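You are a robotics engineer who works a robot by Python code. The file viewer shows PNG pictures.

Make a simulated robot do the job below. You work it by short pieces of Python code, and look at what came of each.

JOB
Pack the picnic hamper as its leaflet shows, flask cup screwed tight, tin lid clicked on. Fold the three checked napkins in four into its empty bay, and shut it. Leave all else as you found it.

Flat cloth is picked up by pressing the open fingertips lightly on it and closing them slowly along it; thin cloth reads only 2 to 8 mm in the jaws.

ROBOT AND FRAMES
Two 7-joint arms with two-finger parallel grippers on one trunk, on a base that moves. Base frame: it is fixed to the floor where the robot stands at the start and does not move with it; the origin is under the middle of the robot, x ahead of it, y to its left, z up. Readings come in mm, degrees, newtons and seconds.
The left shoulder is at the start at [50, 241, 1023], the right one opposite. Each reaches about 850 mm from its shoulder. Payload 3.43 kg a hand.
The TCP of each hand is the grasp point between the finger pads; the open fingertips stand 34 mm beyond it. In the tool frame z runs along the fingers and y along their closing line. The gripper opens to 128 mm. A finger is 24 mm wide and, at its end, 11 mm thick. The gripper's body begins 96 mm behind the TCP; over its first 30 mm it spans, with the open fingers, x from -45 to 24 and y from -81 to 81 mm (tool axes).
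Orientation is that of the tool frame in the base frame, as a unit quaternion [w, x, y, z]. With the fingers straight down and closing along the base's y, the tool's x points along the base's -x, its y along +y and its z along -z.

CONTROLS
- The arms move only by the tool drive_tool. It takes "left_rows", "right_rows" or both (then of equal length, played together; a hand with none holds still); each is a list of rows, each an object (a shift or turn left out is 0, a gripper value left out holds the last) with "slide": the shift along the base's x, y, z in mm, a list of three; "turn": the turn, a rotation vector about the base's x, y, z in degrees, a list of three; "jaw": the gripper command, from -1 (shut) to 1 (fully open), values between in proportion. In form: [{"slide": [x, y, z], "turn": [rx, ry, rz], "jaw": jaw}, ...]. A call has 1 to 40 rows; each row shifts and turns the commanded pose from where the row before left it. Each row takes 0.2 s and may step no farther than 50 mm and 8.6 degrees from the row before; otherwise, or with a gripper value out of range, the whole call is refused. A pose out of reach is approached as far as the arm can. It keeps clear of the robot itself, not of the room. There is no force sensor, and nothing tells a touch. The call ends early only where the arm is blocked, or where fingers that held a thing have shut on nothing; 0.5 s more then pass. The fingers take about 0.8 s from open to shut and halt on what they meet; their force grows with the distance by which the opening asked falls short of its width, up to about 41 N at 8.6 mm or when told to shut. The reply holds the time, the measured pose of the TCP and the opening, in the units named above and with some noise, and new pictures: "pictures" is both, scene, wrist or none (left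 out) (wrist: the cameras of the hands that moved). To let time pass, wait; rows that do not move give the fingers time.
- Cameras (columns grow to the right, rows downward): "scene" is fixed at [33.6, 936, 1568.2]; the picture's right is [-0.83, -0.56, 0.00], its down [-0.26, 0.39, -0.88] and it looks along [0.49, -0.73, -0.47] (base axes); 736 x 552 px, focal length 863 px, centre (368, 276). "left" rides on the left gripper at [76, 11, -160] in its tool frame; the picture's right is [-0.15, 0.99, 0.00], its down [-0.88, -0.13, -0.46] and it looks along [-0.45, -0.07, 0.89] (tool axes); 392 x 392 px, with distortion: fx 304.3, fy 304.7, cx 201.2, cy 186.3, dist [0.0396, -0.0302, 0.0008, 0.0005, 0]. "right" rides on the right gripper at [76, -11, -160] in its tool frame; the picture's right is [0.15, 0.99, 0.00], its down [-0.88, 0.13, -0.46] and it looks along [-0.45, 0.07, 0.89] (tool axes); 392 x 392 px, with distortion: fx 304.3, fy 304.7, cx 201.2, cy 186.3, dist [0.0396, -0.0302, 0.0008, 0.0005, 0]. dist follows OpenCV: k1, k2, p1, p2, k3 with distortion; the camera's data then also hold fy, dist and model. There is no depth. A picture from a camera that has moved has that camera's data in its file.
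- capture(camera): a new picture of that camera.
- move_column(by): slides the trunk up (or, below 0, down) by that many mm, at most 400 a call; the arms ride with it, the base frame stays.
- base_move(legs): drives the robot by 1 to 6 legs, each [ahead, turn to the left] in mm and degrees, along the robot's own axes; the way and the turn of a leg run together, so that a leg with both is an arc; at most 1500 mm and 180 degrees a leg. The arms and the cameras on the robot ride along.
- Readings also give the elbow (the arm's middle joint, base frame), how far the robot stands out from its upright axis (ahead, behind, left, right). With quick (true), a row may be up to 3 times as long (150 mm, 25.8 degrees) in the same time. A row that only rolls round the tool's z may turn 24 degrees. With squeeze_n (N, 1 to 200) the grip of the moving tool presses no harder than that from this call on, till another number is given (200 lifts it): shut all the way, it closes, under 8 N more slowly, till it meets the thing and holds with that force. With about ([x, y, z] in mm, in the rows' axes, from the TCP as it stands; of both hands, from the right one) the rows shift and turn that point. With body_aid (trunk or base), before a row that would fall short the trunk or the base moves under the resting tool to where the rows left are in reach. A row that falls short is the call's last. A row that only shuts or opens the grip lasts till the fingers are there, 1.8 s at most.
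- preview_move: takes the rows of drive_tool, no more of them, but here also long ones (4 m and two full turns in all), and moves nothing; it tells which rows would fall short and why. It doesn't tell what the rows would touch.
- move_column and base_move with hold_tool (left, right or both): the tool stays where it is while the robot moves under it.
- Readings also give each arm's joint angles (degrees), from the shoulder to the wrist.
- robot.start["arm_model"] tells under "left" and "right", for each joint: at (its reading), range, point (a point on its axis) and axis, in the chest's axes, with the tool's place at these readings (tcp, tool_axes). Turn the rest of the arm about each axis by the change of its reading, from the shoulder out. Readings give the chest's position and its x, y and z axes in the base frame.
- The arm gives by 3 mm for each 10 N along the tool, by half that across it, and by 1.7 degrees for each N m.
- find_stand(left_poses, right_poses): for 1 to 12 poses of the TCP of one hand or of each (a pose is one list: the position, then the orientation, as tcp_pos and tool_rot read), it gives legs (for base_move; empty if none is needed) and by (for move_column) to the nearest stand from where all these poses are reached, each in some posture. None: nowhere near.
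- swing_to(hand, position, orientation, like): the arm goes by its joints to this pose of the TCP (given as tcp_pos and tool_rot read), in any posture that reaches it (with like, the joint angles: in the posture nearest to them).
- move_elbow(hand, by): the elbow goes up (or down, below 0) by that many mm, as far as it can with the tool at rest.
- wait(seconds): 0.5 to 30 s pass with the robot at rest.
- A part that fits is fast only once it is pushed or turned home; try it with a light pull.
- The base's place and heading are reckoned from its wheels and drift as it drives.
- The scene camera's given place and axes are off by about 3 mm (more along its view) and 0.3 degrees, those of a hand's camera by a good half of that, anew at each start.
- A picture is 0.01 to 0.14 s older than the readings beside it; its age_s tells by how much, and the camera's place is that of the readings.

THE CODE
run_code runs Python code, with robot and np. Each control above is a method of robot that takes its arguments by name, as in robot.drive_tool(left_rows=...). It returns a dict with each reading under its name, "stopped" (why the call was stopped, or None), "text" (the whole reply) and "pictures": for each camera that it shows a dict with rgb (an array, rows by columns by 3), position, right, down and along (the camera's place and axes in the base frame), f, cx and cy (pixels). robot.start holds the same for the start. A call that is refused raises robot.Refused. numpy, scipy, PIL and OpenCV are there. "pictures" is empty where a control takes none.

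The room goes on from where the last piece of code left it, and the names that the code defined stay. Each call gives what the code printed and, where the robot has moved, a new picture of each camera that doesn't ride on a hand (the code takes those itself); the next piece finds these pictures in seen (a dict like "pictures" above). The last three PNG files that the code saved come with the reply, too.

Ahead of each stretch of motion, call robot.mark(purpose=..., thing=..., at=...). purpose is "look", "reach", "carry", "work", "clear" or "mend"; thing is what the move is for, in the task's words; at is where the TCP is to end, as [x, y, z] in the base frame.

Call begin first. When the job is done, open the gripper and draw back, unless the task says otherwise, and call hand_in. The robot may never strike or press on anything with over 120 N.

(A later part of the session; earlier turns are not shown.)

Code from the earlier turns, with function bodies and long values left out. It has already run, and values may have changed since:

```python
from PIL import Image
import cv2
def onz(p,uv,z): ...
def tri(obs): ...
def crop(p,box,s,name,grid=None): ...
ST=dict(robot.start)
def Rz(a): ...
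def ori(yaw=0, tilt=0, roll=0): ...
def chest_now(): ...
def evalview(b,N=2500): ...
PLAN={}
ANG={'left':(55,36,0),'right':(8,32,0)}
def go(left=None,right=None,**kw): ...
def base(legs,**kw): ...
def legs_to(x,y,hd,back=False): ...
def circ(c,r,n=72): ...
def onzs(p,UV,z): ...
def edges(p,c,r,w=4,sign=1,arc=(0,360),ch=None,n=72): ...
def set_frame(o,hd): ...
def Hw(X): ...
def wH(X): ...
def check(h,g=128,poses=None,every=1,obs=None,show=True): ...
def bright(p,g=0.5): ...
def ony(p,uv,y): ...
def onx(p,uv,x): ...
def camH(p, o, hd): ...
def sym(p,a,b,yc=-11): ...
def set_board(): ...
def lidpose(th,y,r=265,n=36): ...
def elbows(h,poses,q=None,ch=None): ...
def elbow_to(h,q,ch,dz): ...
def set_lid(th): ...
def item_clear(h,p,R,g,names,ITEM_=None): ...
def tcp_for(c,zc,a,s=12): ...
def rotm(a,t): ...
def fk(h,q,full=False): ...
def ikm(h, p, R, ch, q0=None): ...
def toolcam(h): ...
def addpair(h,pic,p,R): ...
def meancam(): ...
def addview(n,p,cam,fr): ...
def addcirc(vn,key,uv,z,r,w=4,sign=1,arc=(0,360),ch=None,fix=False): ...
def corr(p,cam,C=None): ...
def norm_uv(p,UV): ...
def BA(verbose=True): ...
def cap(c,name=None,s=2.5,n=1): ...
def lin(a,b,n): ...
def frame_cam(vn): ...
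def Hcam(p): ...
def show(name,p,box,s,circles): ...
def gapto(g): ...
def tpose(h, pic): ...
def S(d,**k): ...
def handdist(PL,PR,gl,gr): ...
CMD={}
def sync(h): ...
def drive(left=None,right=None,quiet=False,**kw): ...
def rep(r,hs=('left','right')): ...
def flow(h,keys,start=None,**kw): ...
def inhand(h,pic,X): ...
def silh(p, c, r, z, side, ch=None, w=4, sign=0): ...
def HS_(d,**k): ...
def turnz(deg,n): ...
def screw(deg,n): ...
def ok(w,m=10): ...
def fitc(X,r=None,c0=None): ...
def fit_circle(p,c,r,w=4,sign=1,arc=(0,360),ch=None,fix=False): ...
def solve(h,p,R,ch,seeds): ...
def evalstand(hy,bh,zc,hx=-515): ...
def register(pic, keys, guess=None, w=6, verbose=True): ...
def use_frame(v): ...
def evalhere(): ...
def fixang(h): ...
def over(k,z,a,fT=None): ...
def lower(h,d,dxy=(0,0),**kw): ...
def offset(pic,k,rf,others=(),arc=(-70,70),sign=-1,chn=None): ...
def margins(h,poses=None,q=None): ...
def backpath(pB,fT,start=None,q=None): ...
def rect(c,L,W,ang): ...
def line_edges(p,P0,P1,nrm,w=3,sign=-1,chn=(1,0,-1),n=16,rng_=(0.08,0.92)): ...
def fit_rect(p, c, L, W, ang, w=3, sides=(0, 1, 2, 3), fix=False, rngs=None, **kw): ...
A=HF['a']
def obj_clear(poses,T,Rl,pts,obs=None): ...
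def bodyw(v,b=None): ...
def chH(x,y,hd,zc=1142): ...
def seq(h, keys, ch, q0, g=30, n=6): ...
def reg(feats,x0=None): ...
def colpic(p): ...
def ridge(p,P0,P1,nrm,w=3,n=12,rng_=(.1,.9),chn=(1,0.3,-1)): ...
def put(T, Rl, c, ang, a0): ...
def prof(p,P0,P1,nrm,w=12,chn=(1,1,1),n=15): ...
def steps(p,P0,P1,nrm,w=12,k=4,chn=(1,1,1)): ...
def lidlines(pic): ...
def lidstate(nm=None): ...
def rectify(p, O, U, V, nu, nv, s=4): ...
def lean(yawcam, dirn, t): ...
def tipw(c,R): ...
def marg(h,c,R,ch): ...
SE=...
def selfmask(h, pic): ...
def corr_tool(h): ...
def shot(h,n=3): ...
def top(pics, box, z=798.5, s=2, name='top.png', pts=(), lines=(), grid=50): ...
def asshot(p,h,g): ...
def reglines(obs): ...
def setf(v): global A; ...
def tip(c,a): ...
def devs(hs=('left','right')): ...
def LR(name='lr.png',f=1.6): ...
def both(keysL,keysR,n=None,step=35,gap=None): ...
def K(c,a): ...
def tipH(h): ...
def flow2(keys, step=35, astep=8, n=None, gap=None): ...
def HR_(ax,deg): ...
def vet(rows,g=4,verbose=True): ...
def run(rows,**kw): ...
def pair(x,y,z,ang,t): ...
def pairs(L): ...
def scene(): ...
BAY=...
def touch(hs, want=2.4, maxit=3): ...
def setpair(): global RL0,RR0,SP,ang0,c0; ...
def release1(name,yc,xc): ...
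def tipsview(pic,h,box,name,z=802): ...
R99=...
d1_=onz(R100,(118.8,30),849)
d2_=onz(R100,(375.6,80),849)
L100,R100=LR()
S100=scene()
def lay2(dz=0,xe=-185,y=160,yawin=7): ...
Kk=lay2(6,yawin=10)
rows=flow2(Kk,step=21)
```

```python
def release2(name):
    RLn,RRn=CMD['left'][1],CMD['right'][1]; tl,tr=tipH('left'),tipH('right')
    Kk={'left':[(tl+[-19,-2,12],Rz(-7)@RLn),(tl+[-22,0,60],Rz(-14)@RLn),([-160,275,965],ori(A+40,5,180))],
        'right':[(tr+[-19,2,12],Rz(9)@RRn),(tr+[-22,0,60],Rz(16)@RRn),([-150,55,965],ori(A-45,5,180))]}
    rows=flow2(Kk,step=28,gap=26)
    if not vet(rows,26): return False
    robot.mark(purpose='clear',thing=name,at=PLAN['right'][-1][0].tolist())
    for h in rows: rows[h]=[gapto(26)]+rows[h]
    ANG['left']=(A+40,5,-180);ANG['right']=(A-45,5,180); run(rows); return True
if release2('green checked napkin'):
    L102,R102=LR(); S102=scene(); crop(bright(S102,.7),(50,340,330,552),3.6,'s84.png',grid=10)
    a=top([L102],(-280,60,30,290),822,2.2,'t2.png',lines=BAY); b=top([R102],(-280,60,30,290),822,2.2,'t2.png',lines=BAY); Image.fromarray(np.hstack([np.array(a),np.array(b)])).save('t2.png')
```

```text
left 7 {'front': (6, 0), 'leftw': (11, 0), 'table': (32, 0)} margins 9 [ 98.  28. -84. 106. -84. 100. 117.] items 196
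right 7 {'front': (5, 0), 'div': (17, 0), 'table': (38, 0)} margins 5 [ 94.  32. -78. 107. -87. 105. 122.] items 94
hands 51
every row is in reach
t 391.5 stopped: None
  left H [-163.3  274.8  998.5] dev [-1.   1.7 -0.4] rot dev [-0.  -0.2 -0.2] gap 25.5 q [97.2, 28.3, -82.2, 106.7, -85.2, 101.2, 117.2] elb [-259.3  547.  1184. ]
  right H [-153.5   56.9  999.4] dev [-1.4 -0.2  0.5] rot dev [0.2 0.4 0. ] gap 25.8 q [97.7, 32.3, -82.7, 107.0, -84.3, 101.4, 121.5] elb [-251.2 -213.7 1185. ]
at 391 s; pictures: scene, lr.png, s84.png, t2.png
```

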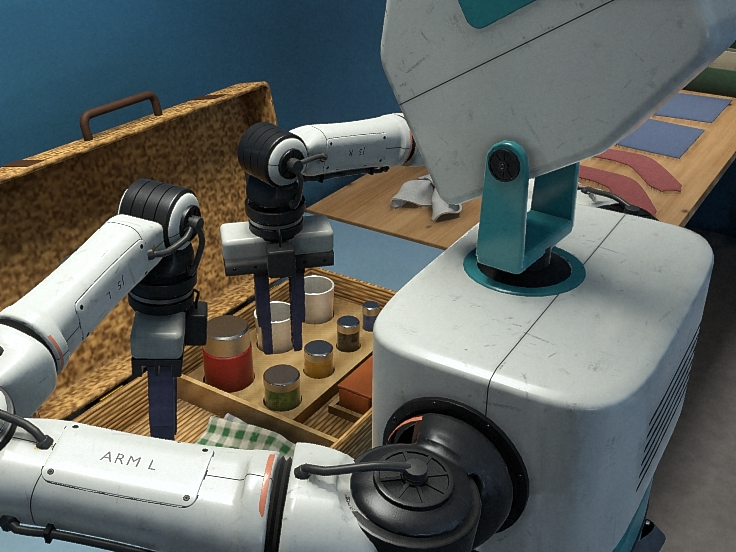

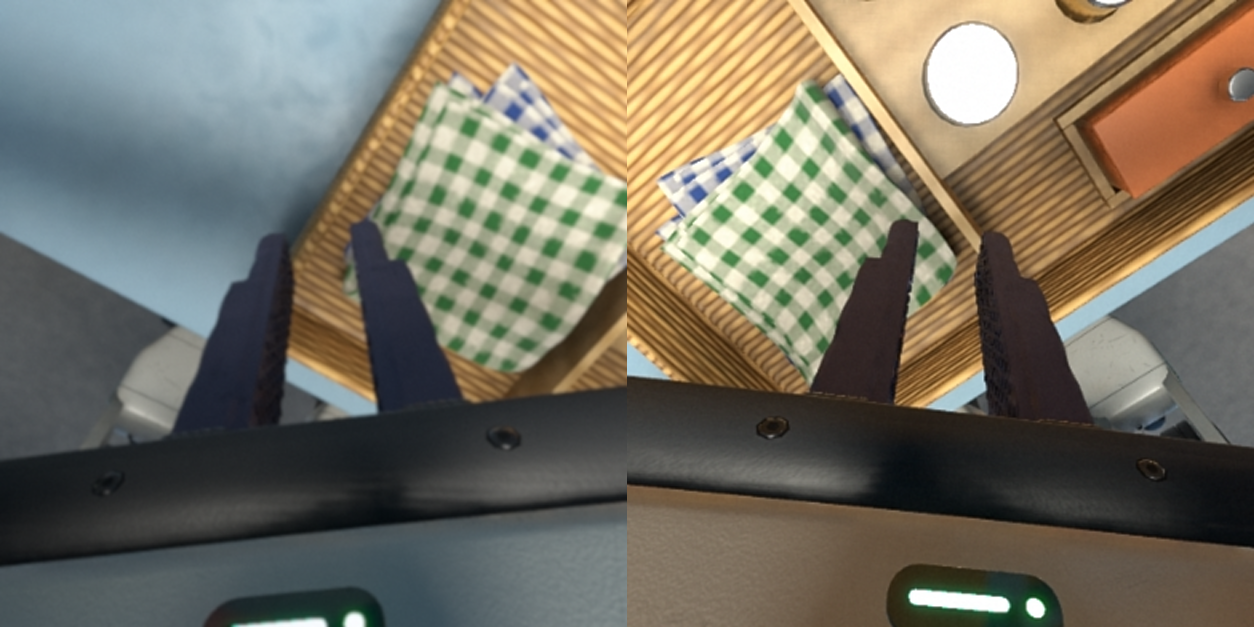

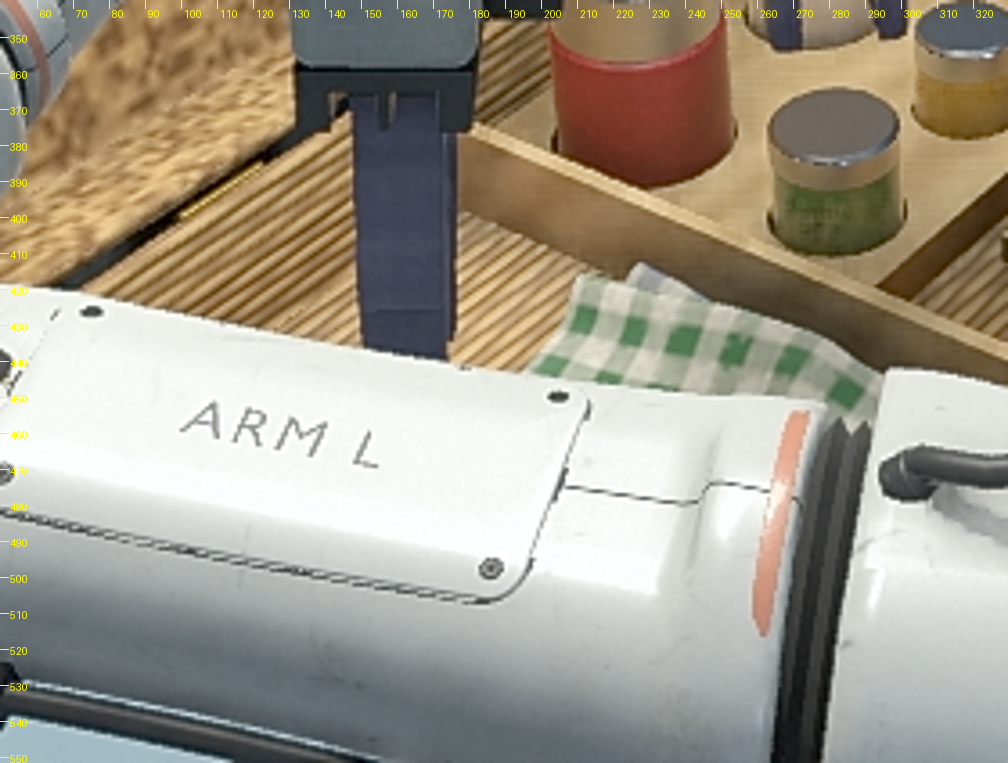

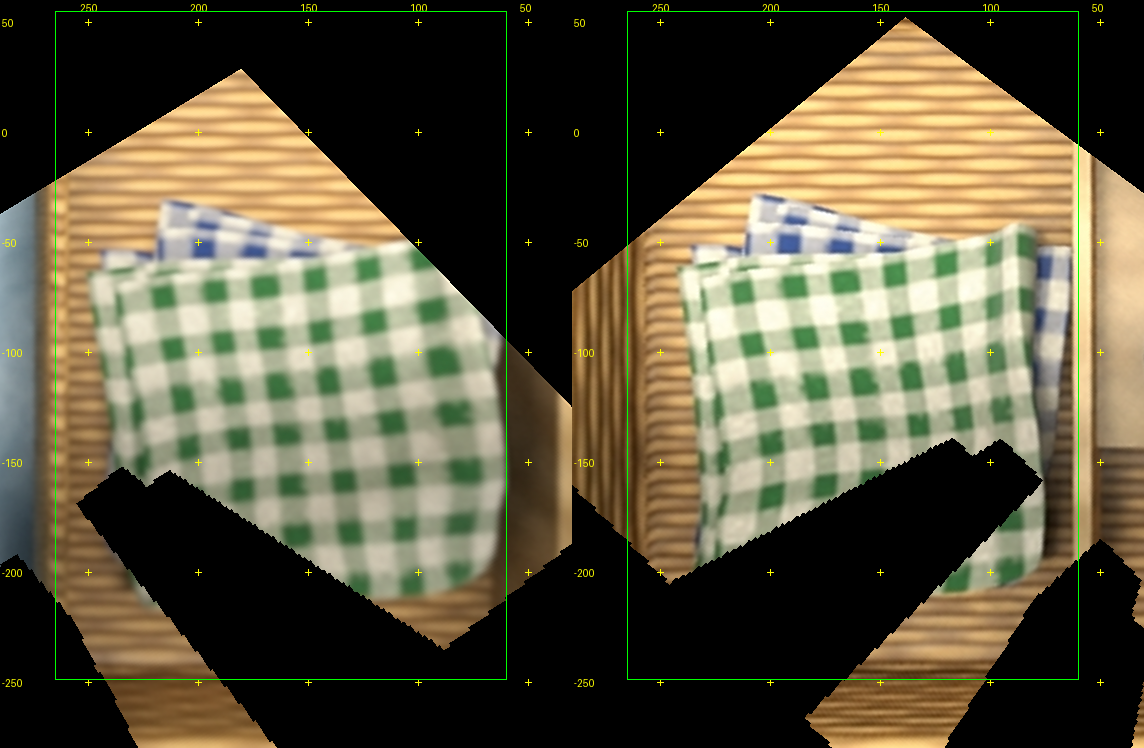

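```python
w=Hw([-552,665,0]); legs=legs_to(w[0],w[1],A-4); legs[0][1]-=1.5; legs[2][1]+=1.5; print(legs)
robot.mark(purpose='reach',thing='red checked napkin',at=Hw([130,870,840]).tolist())
r=base(legs); sync('right');sync('left'); fixang('left'); fixang('right')
print(wH([*ST['robot x, y, heading'][:2],0]),ST['robot x, y, heading'][2]-A)
L103,R103=LR(); top([L103,R103],(-400,100,350,1100),800.5,1.4,'t2.png')
```

```text
[[0, np.float64(83.22044113000504)], [np.float64(496.41102933752796), 0], [0, np.float64(-88.74360147727032)]]
t 401.9 stopped: None
  left [607.8 917.5 998.5] z [0.08, 0.05, -1.0] y [0.6, -0.8, 0.0] gap 25.5 q [97.2, 28.3, -82.1, 106.7, -85.4, 101.2, 117.3] elb [527.0, 1195.0, 1184.0]
  right [605.  699.9 998.9] z [0.05, -0.06, -1.0] y [-0.75, -0.67, -0.0] gap 25.8 q [97.5, 32.3, -82.7, 107.0, -84.5, 101.3, 121.5] elb [491.0, 435.0, 1184.0]
  base [187.8, 835.0, -1.8] chest [184.7, 835.7, 1146.0]
[-554.5  672.7    0. ] -3.676839652734704
at 402 s; pictures: scene, lr.png, t2.png
```

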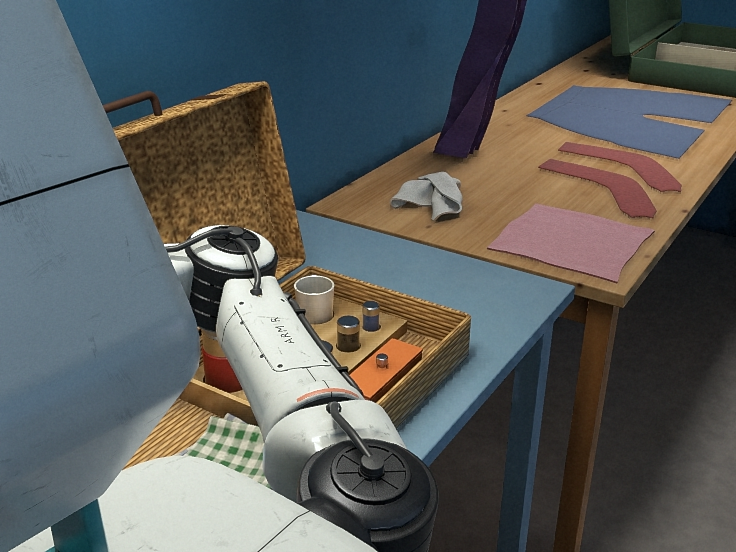

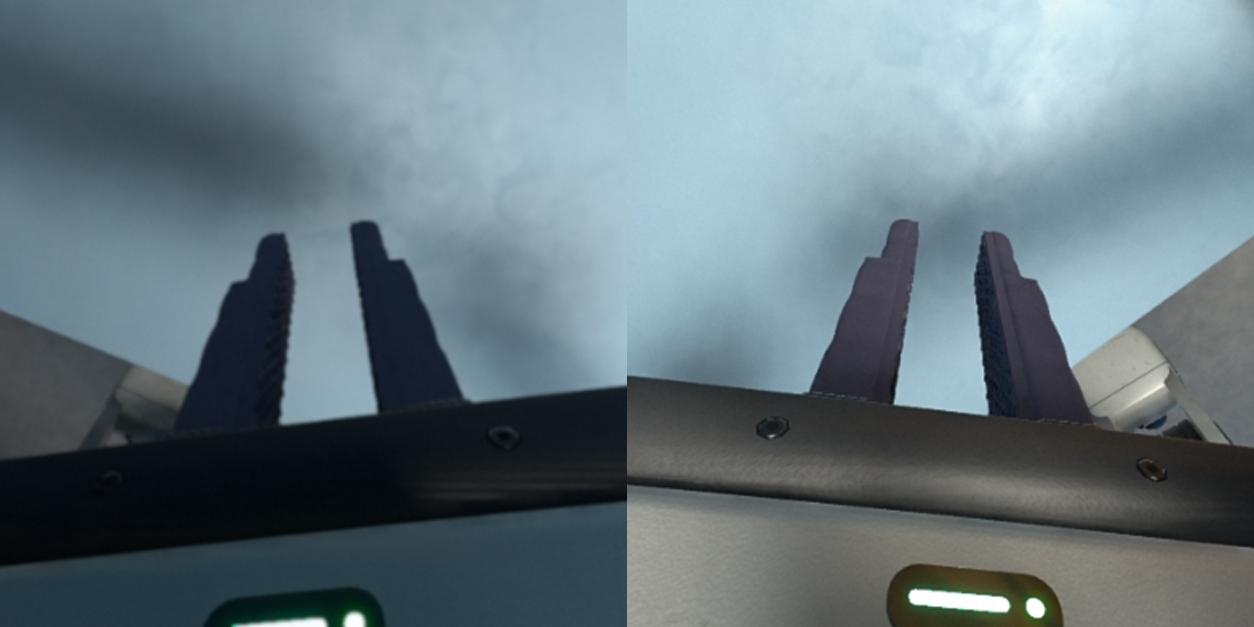

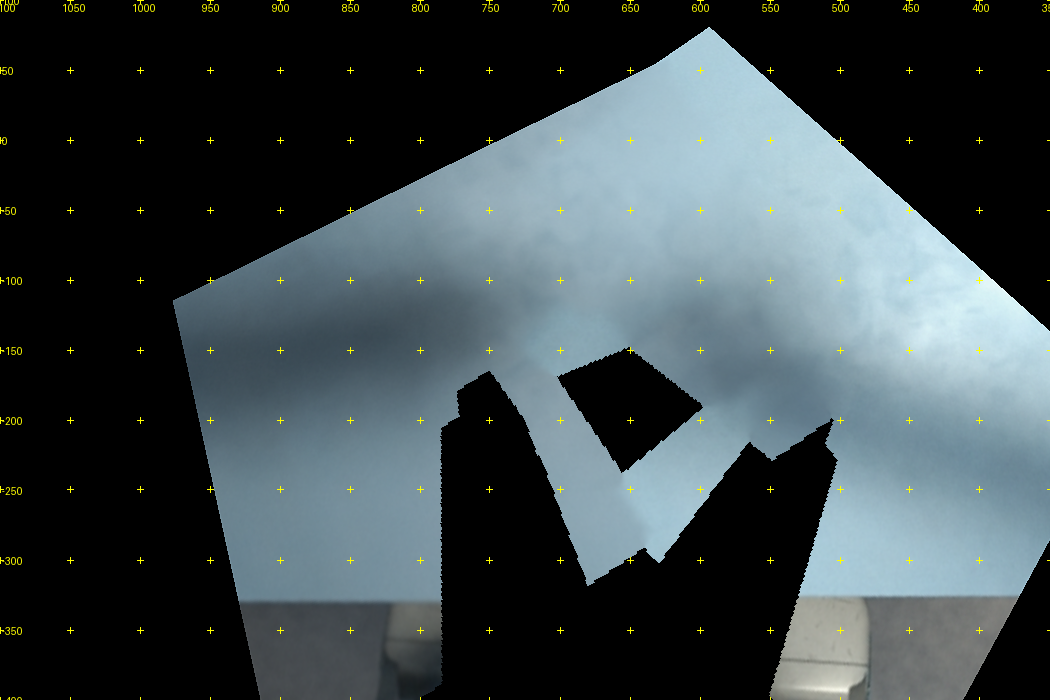

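```python
setf(reglines([((-325.5,450),0,-318),((-329.5,880),0,-318),((-327,660),1,660)]))
rows=flow2({'left':[([110,880,940],ori(A,36,180))]},step=42,gap=40)
if vet(rows,40):
    ANG['left']=(A,36,-180); run(rows); L104=shot('left',6); crop(L104,(0,0,392,392),2.7,'l104.png',grid=20); top([L104],(60,400,730,1080),806,3,'t2.png')
```

```text
frame [760.6 183.7   2.4] [0. 0. 0.]
left 7 {'table': (135, 6), 'wall': (232, 6), 'lid': (442, 0)} margins 15 [  92.   48.  -90.   97. -119.   71.   59.] items 662
hands 67
every row is in reach
t 403.8 stopped: None
  left H [ 89.9 880.9 967.7] dev [-0.1  0.9  0.2] rot dev [ 0.2 -0.1  0.1] gap 39.5 q [92.5, 48.0, -91.1, 97.6, -118.8, 70.3, 59.2] elb [-242.1 1111.5 1155. ]
at 404 s; pictures: scene, l104.png, t2.png
```

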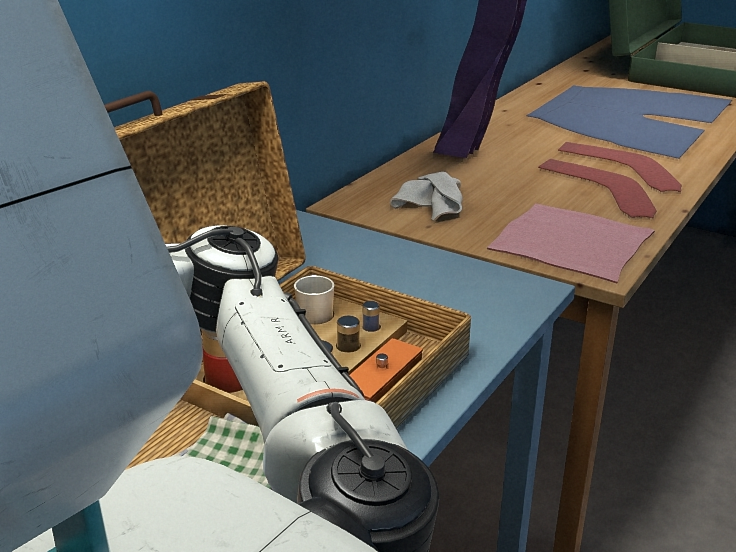

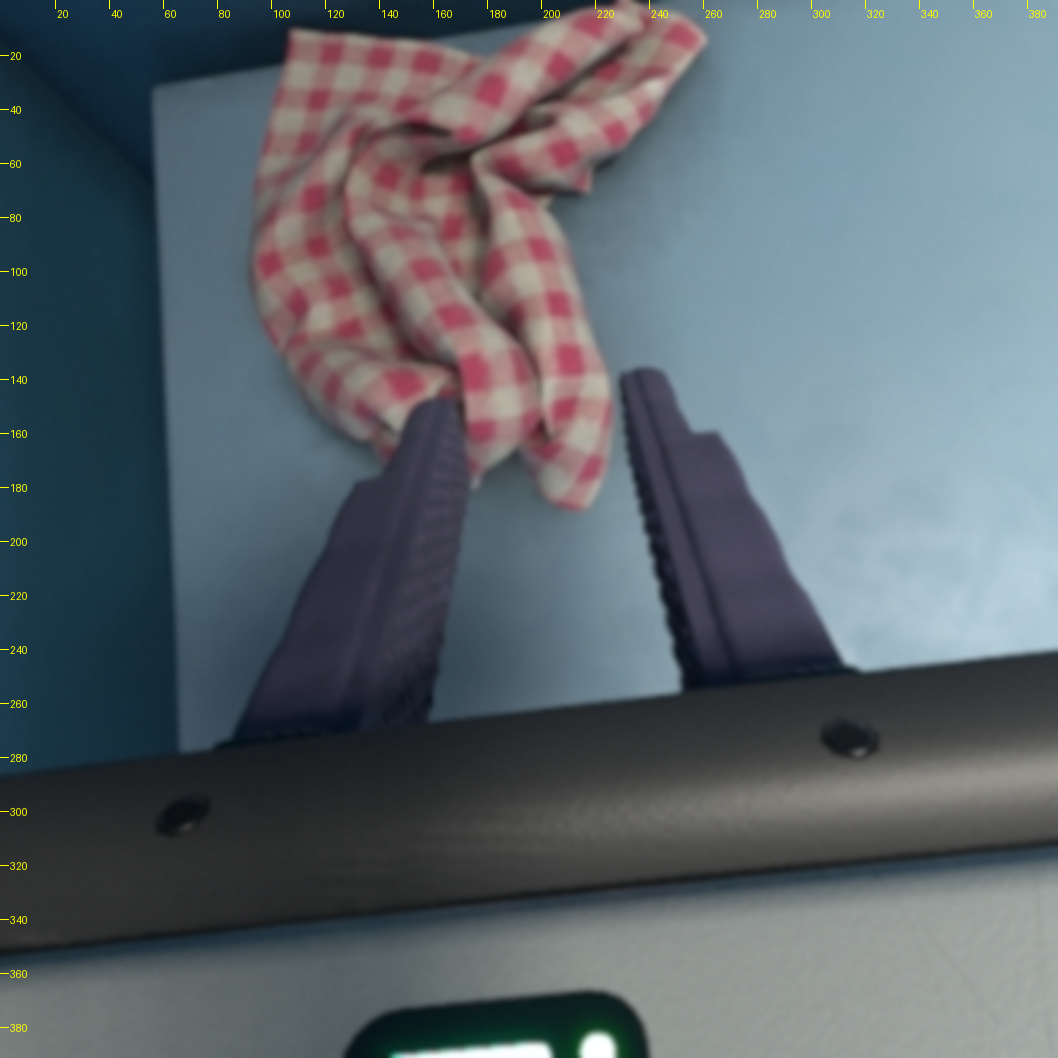

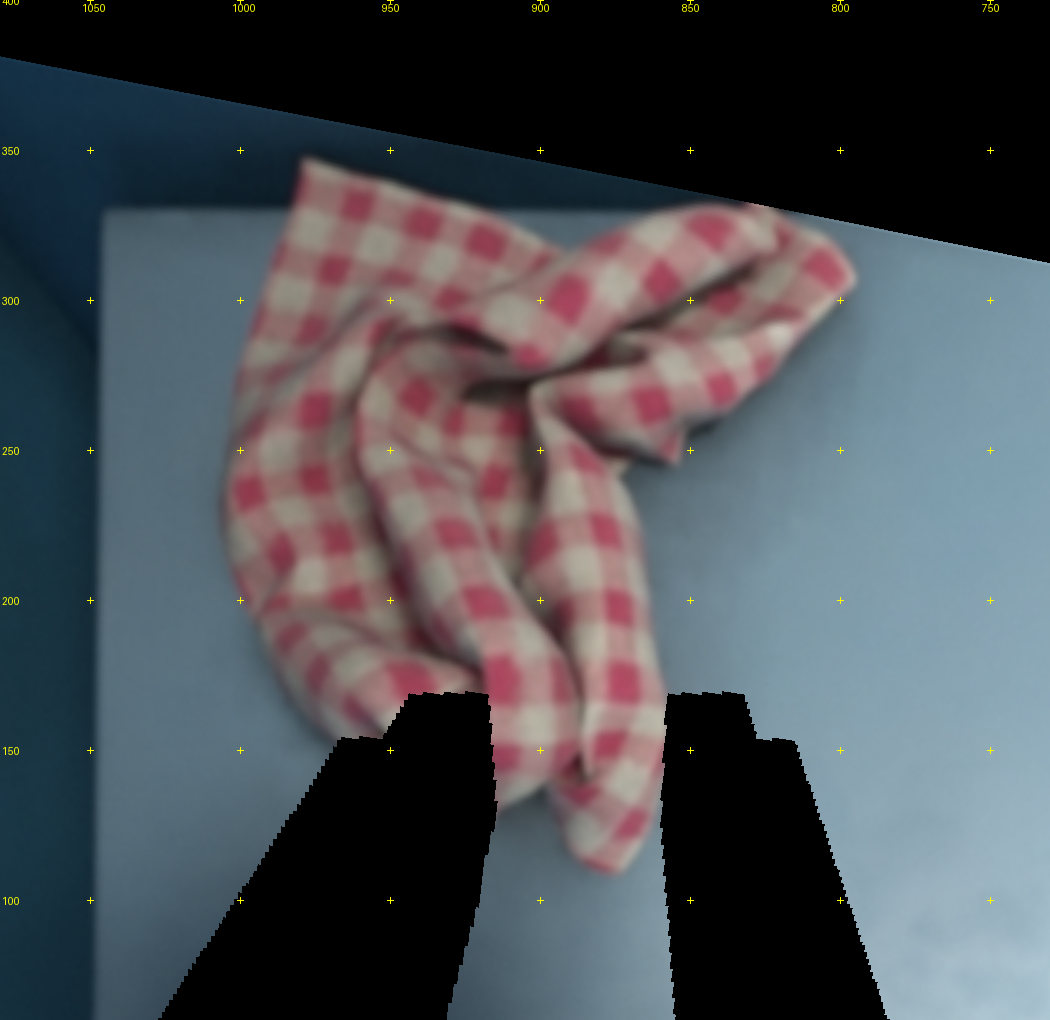

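```python
L104=shot('left',10)
def sharp(p,a=1.2,s=1.2):
    q=dict(p); x=p['rgb'].astype(float); q['rgb']=np.clip(x+a*(x-cv2.GaussianBlur(x,(0,0),s)),0,255).astype(np.uint8); return q
crop(bright(sharp(L104),.75),(85,0,275,195),5.5,'l104.png',grid=10)
crop(sharp(R99),(0,170,120,250),8,'r99.png',grid=10)
ch=chest_now(); SE['left']=[[85,35,-80,60,-100,80,60]]
for t in(45,50,55,60,65): print(t,marg('left',[325,966,802],ori(A,t,180),ch))
```

```text
45 (-198, [75, 13, -85, 8, -93, 28, -1])
50 (-109, [73, 13, -82, 8, -95, 23, -2])
55 (-36, [72, 13, -97, 8, -79, 16, -4])
60 (12, [70, 16, -94, 14, -98, 10, 14])
65 (18, [62, 18, -60, 20, -145, 8, 28])
at 404 s; pictures: l104.png, r99.png
```

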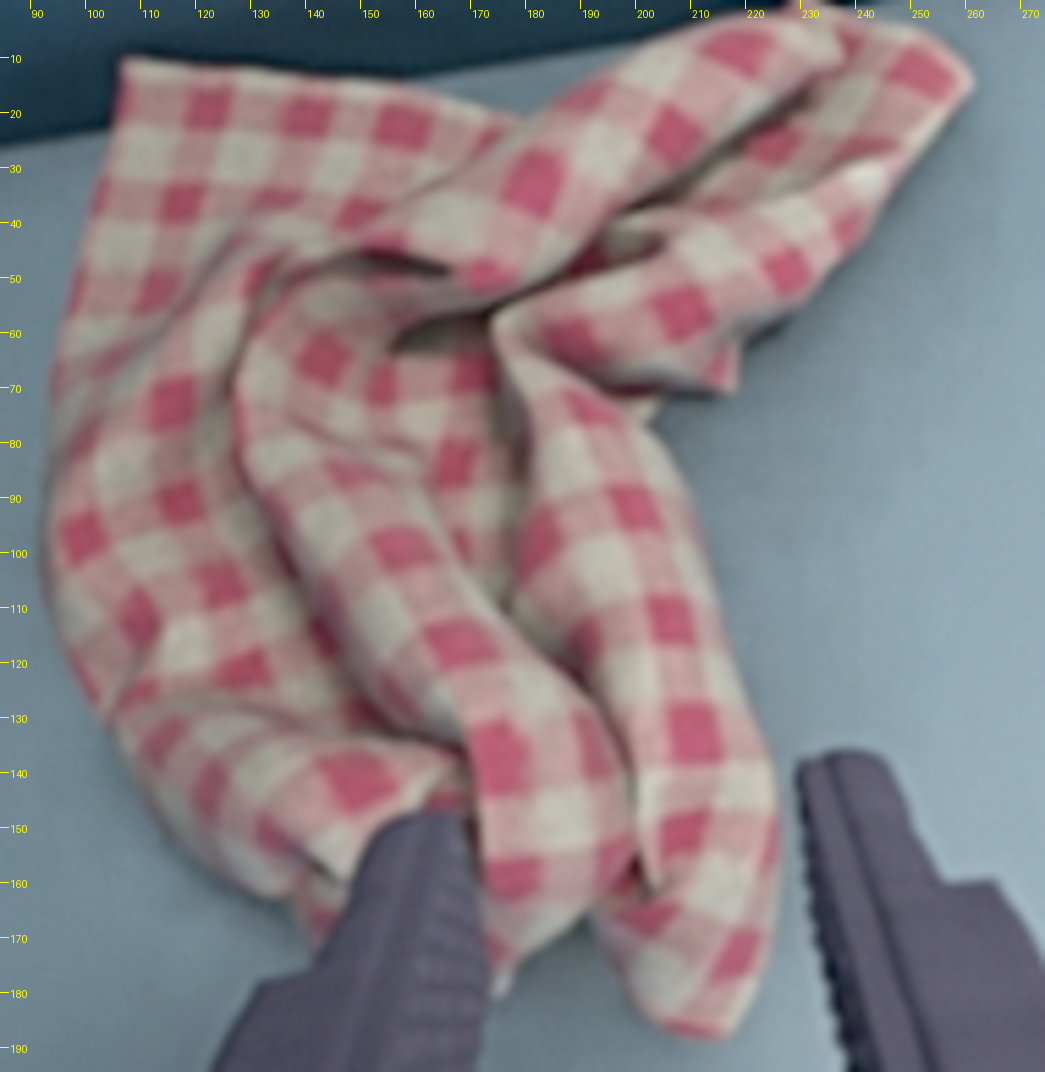

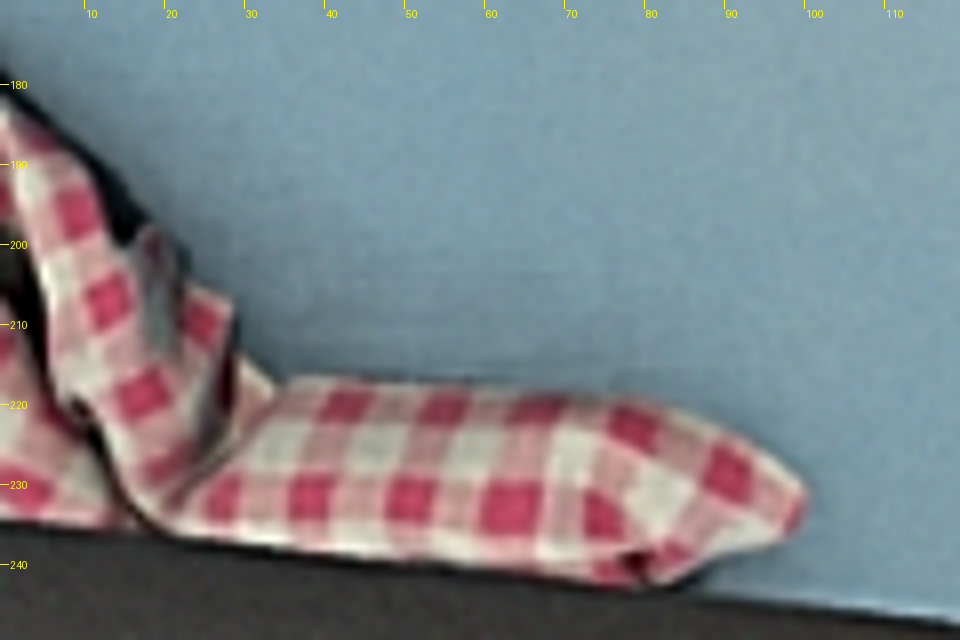

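```python
RT_=ori(A,9,180); c=np.array([119,877,806.])
rows=flow2({'left':[([112,878,880],ori(A,17,180)),(c+[-3,0,25],RT_),(c,RT_)]},step=26,gap=38)
if vet(rows,38):
    robot.mark(purpose='reach',thing='red checked napkin',at=PLAN['left'][-1][0].tolist())
    ANG['left']=(A,9,-180); run(rows); devs(('left',)); L105=shot('left',6); crop(bright(sharp(L105),.7),(60,0,340,260),3.8,'l104.png',grid=20)
```

```text
left 6 {'table': (7, 5), 'wall': (162, 5), 'lid': (521, 3)} margins 37 [ 83.  27. -92.  54. -97.  75.  32.] items 764
hands 224
every row is in reach
t 405.5 stopped: None
  left H [113.5 878.  839.1] dev [-0.2  1.  -0.5] rot dev [-0.1  0.1 -0. ] gap 39.5 q [82.8, 27.3, -90.7, 53.7, -97.4, 75.2, 31.9] elb [-189.1 1015.2 1110. ]
left tip [119.2 877.1 805.9] dev [ 0.2  0.2 -0.1] rot [-0.2 -0.  -0. ] gap 39.5
at 406 s; pictures: scene, l104.png
```

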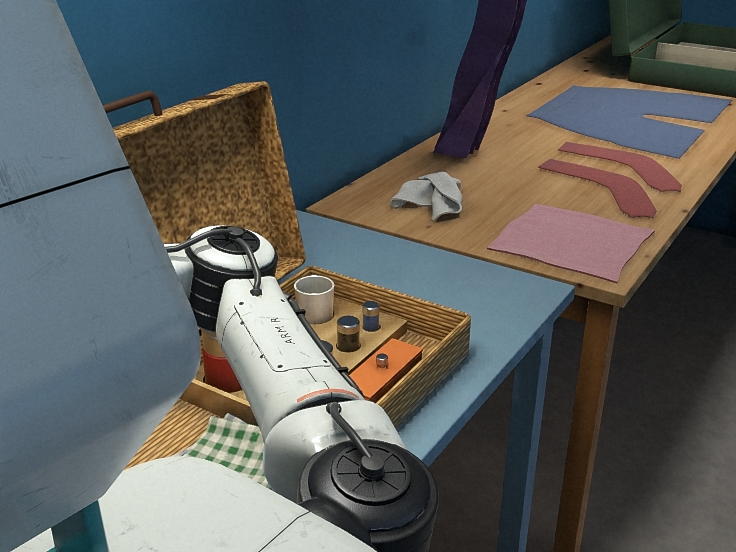

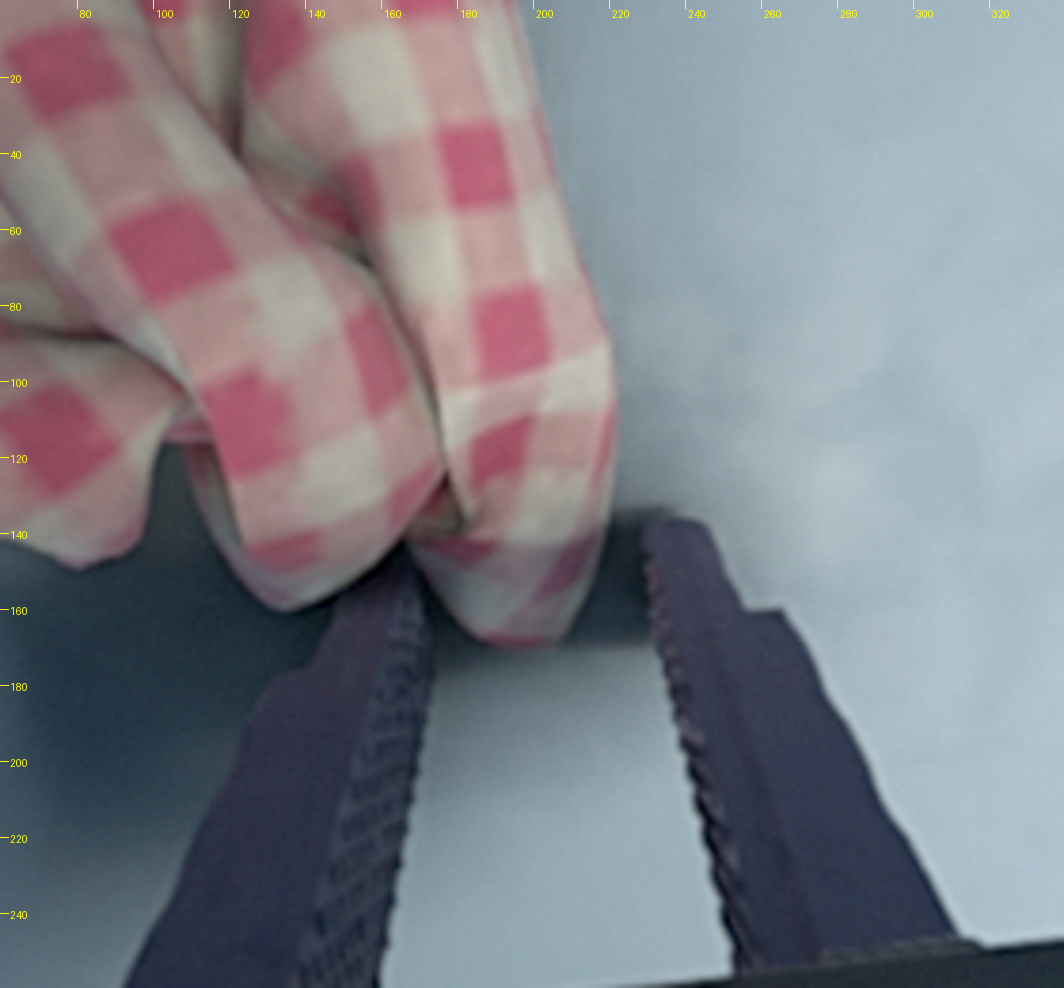

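```python
drive(left=[HS_([1.5,0,-1.5]),{'jaw':-1}]); print(ST['left_finger_gap'])
rows=flow2({'left':[([105,875,825],RT_),([-50,860,840],ori(A,8,180)),([-215,845,840],ori(A,8,180))]},step=30)
if vet(rows) and ST['left_finger_gap']>1.5:
    robot.mark(purpose='carry',thing='red checked napkin',at=PLAN['left'][-1][0].tolist())
    run(rows); L106,R106=LR()
```

```text
t 406.6 stopped: None
  left H [115.3 877.7 838.4] dev [0.1 0.7 0.3] rot dev [-0.2 -0.1 -0. ] gap 2.0 q [82.7, 27.0, -90.7, 53.0, -97.4, 75.1, 31.5] elb [-188.2 1013.2 1109. ]
2.0
left 12 {'table': (26, 0), 'wall': (178, 0), 'front': (498, 11)} margins 3 [  85.   56.  -94.  141. -107.   87.   90.] items 746
hands 193
every row is in reach
t 409.5 stopped: None
  left H [-220.   845.7  873. ] dev [-0.2  0.7 -0.7] rot dev [ 0.1 -0.3 -0.1] gap 2.0 q [85.4, 56.5, -94.8, 141.6, -106.7, 86.7, 90.3] elb [-274.7 1144.9 1127. ]
at 410 s; pictures: scene, lr.png
```

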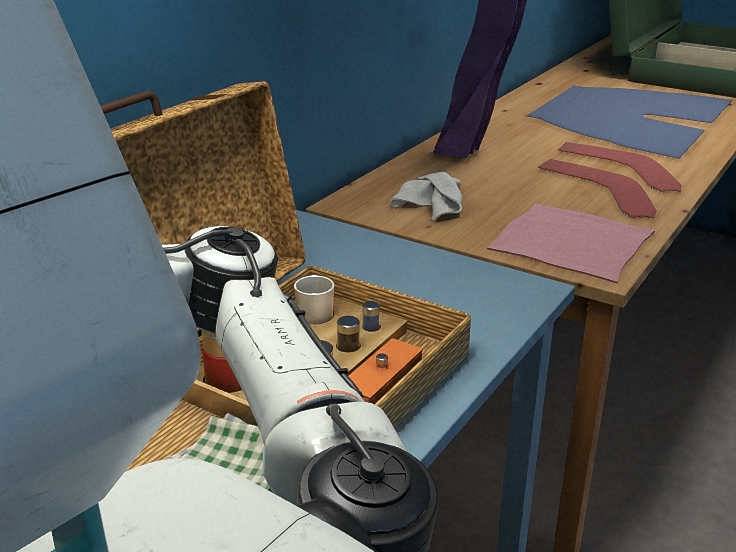

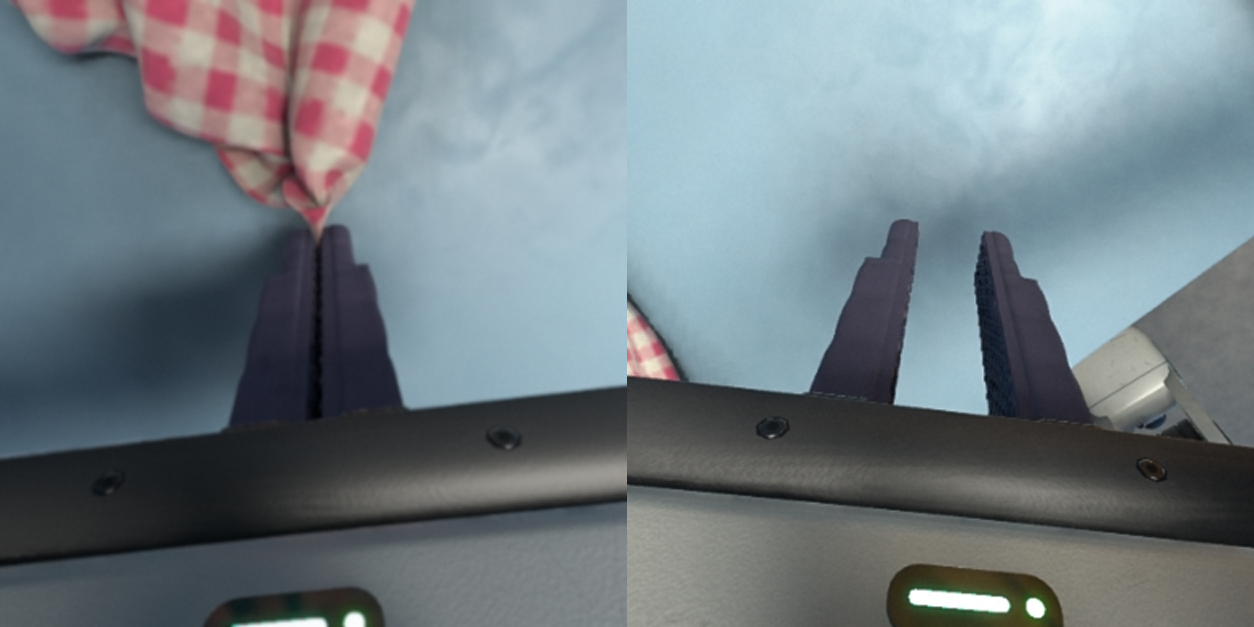

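```python
rows=flow2({'left':[([-215,845,880],ori(A,9,180)),([-70,875,950],ori(A,20,180))],'right':[([-130,600,965],ori(A-42,3,180)),([-85,670,955],HR_([1,0,0],12)@ori(A-45,0,180))]},step=36,gap=44)
if vet(rows,44):
    robot.mark(purpose='reach',thing='red checked napkin',at=Hw([0,800,840]).tolist())
    rows['left']=[gapto(44)]+rows['left']; rows['right']=[gapto(44)]+rows['right']
    run(rows); L107=shot('left',8); R107=shot('right',8); Image.fromarray(np.hstack([cv2.resize(p['rgb'],None,fx=1.8,fy=1.8,interpolation=cv2.INTER_CUBIC) for p in(sharp(L107),R107)])).save('lr.png'); top([sharp(L107)],(-260,200,700,1080),806,2.3,'t2.png')
```

```text
ik err 2 2.1 [ 93.   56.6 -89.6 142.  -95.9  90.6  89.8]
left 8 {'table': (55, 0), 'wall': (390, 7), 'front': (501, 0)} margins -2 [  98.   58.  -87.  123. -100.   89.   70.] items 754
right 8 {'table': (151, 7), 'leftw': (245, 7), 'front': (246, 7)} margins 14 [ 92.  14. -79.  86. -84.  90. 113.] items 505
hands 93
every row is in reach
t 412.5 stopped: None
  left H [-81.3 876.4 982.3] dev [0.4 1.4 0.4] rot dev [ 0.1 -0.2 -0.1] gap 44.5 q [96.0, 58.1, -84.8, 123.4, -100.5, 89.7, 69.1] elb [-281.5 1150.2 1165. ]
  right H [-86.4 662.1 988.3] dev [-1.4 -0.9  0. ] rot dev [ 0.3 -0.3  0.1] gap 43.7 q [91.8, 14.8, -78.9, 86.4, -84.5, 90.3, 112.9] elb [-217.2  347.8 1158. ]
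at 412 s; pictures: scene, lr.png, t2.png
```

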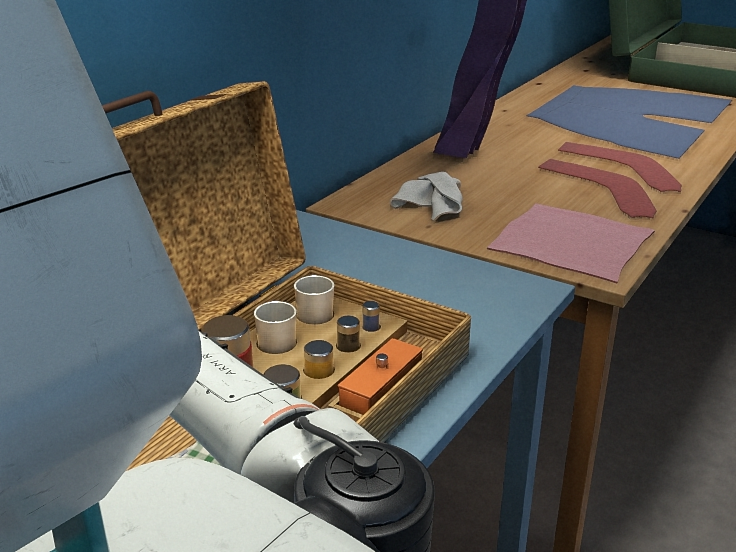

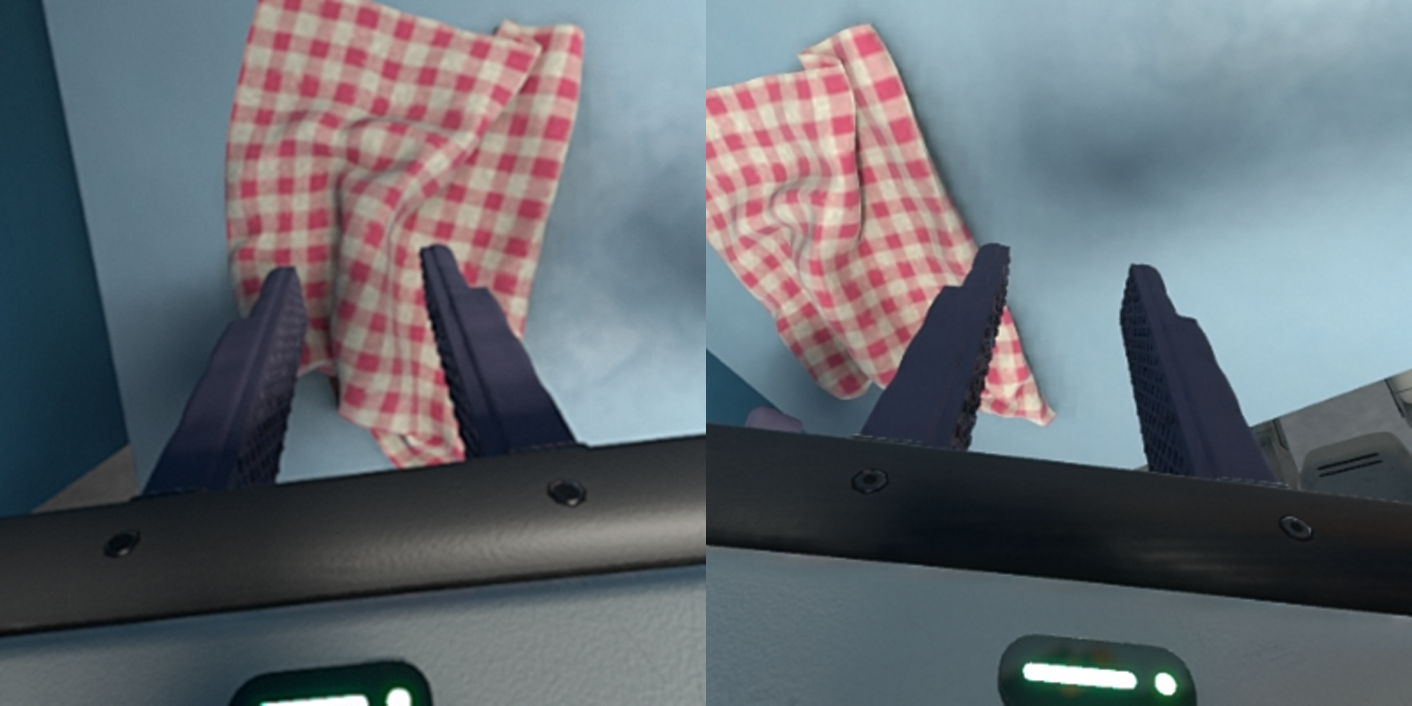

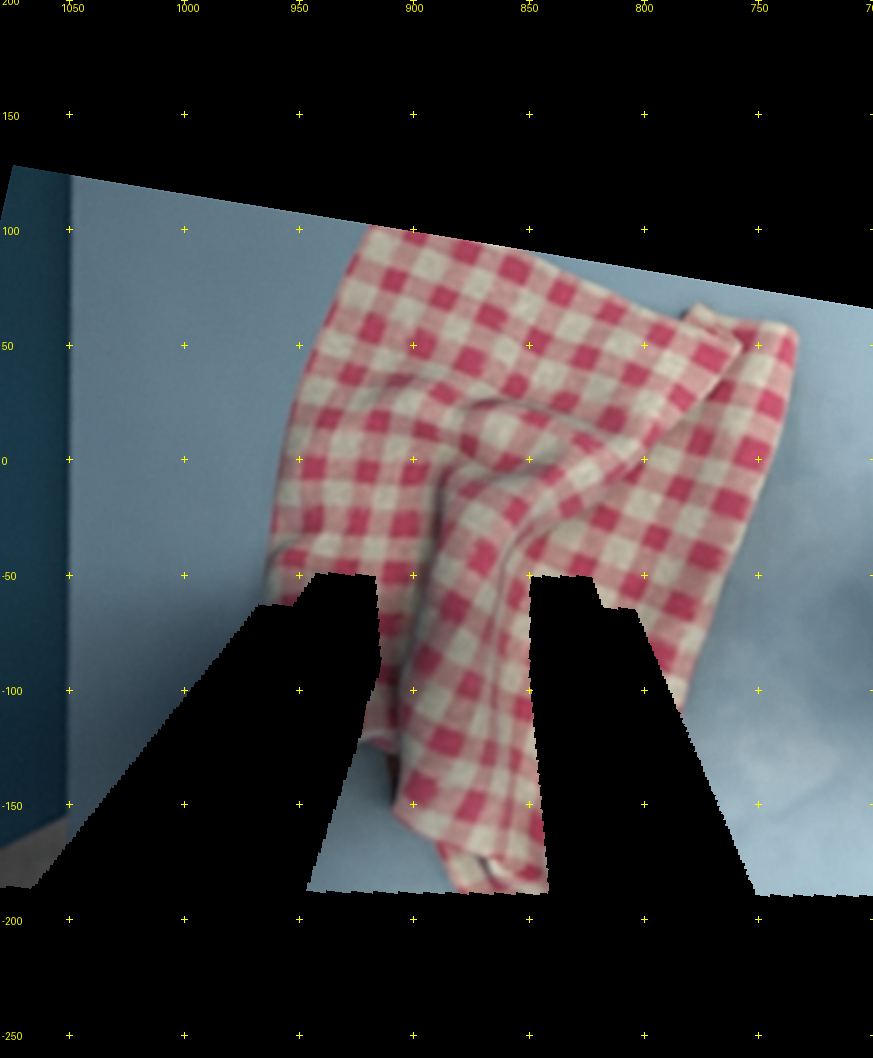

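```python
L107=shot('left',12); R107=shot('right',12)
a=cv2.resize(bright(sharp(L107),.8)['rgb'][0:90,240:340],None,fx=7,fy=7,interpolation=cv2.INTER_CUBIC); b=cv2.resize(sharp(R107,.6)['rgb'][0:90,25:125],None,fx=7,fy=7,interpolation=cv2.INTER_CUBIC)
Image.fromarray(np.hstack([a,b])).save('z.png'); top([sharp(R107,.6)],(-260,140,700,1020),806,2.6,'t2.png')
```

```text
at 412 s; pictures: z.png, t2.png
```

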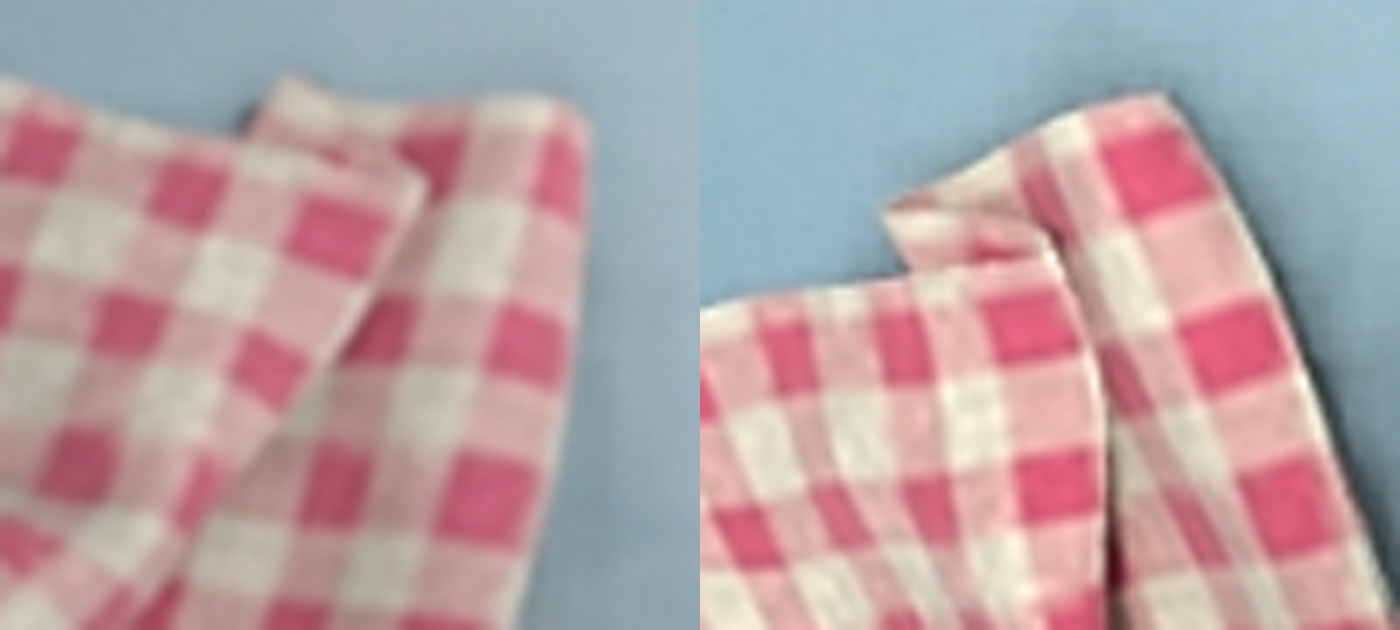

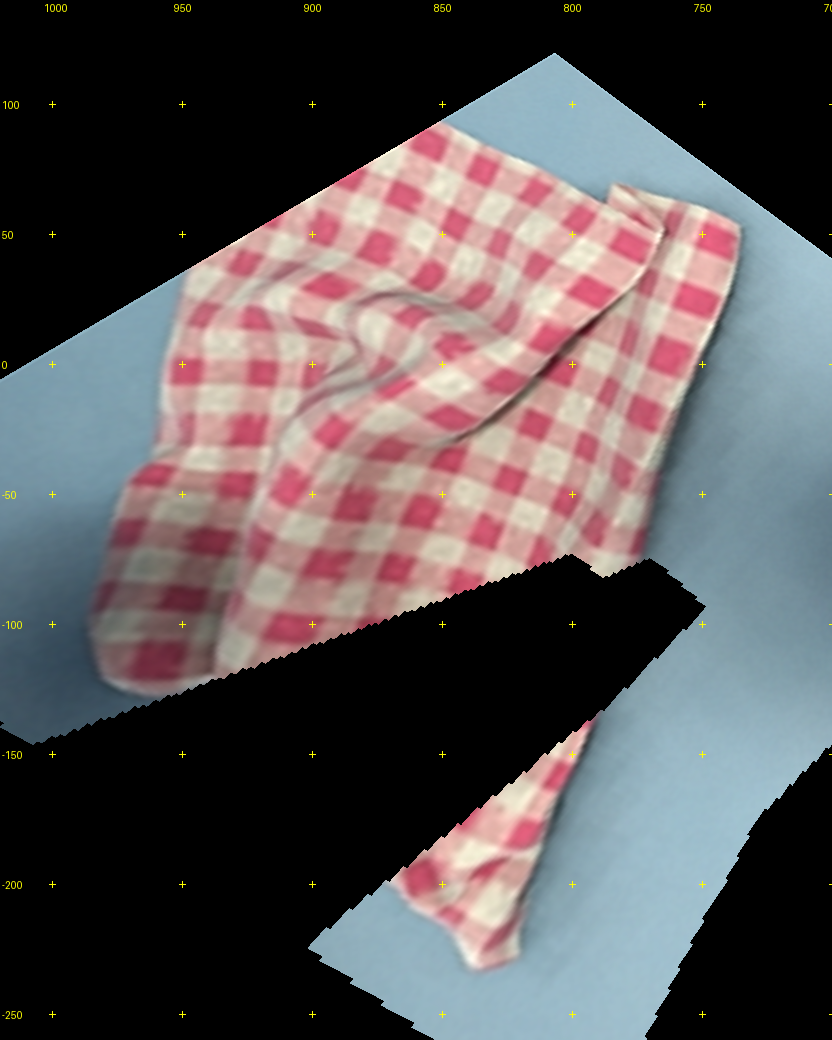

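```python
rows=flow2({'left':[([10,885,935],ori(A-45,8,180)),([75,890,885],ori(A-112,0,180))]},step=36,gap=44)
if vet(rows,44):
    robot.mark(purpose='reach',thing='red checked napkin',at=Hw([80,895,836]).tolist())
    ANG['left']=(A-112,0,-180); run(rows); L108=shot('left',6); crop(sharp(L108),(0,0,392,300),2.5,'l104.png',grid=20); top([sharp(L108)],(-60,180,780,1020),802,4,'t2.png',grid=20)
```

```text
left 15 {'table': (87, 14), 'wall': (193, 14), 'lid': (521, 13)} margins 23 [ 91.  30. -89.  57. -90.  91. -81.] items 773
hands 92
every row is in reach
t 415.9 stopped: None
  left H [ 75.6 891.1 918.4] dev [ 0.6  1.1 -0.6] rot dev [-0.   0.3 -0.2] gap 44.5 q [90.1, 29.9, -88.3, 56.4, -90.8, 91.6, -81.4] elb [-191.6 1028.3 1147. ]
at 416 s; pictures: scene, l104.png, t2.png
```

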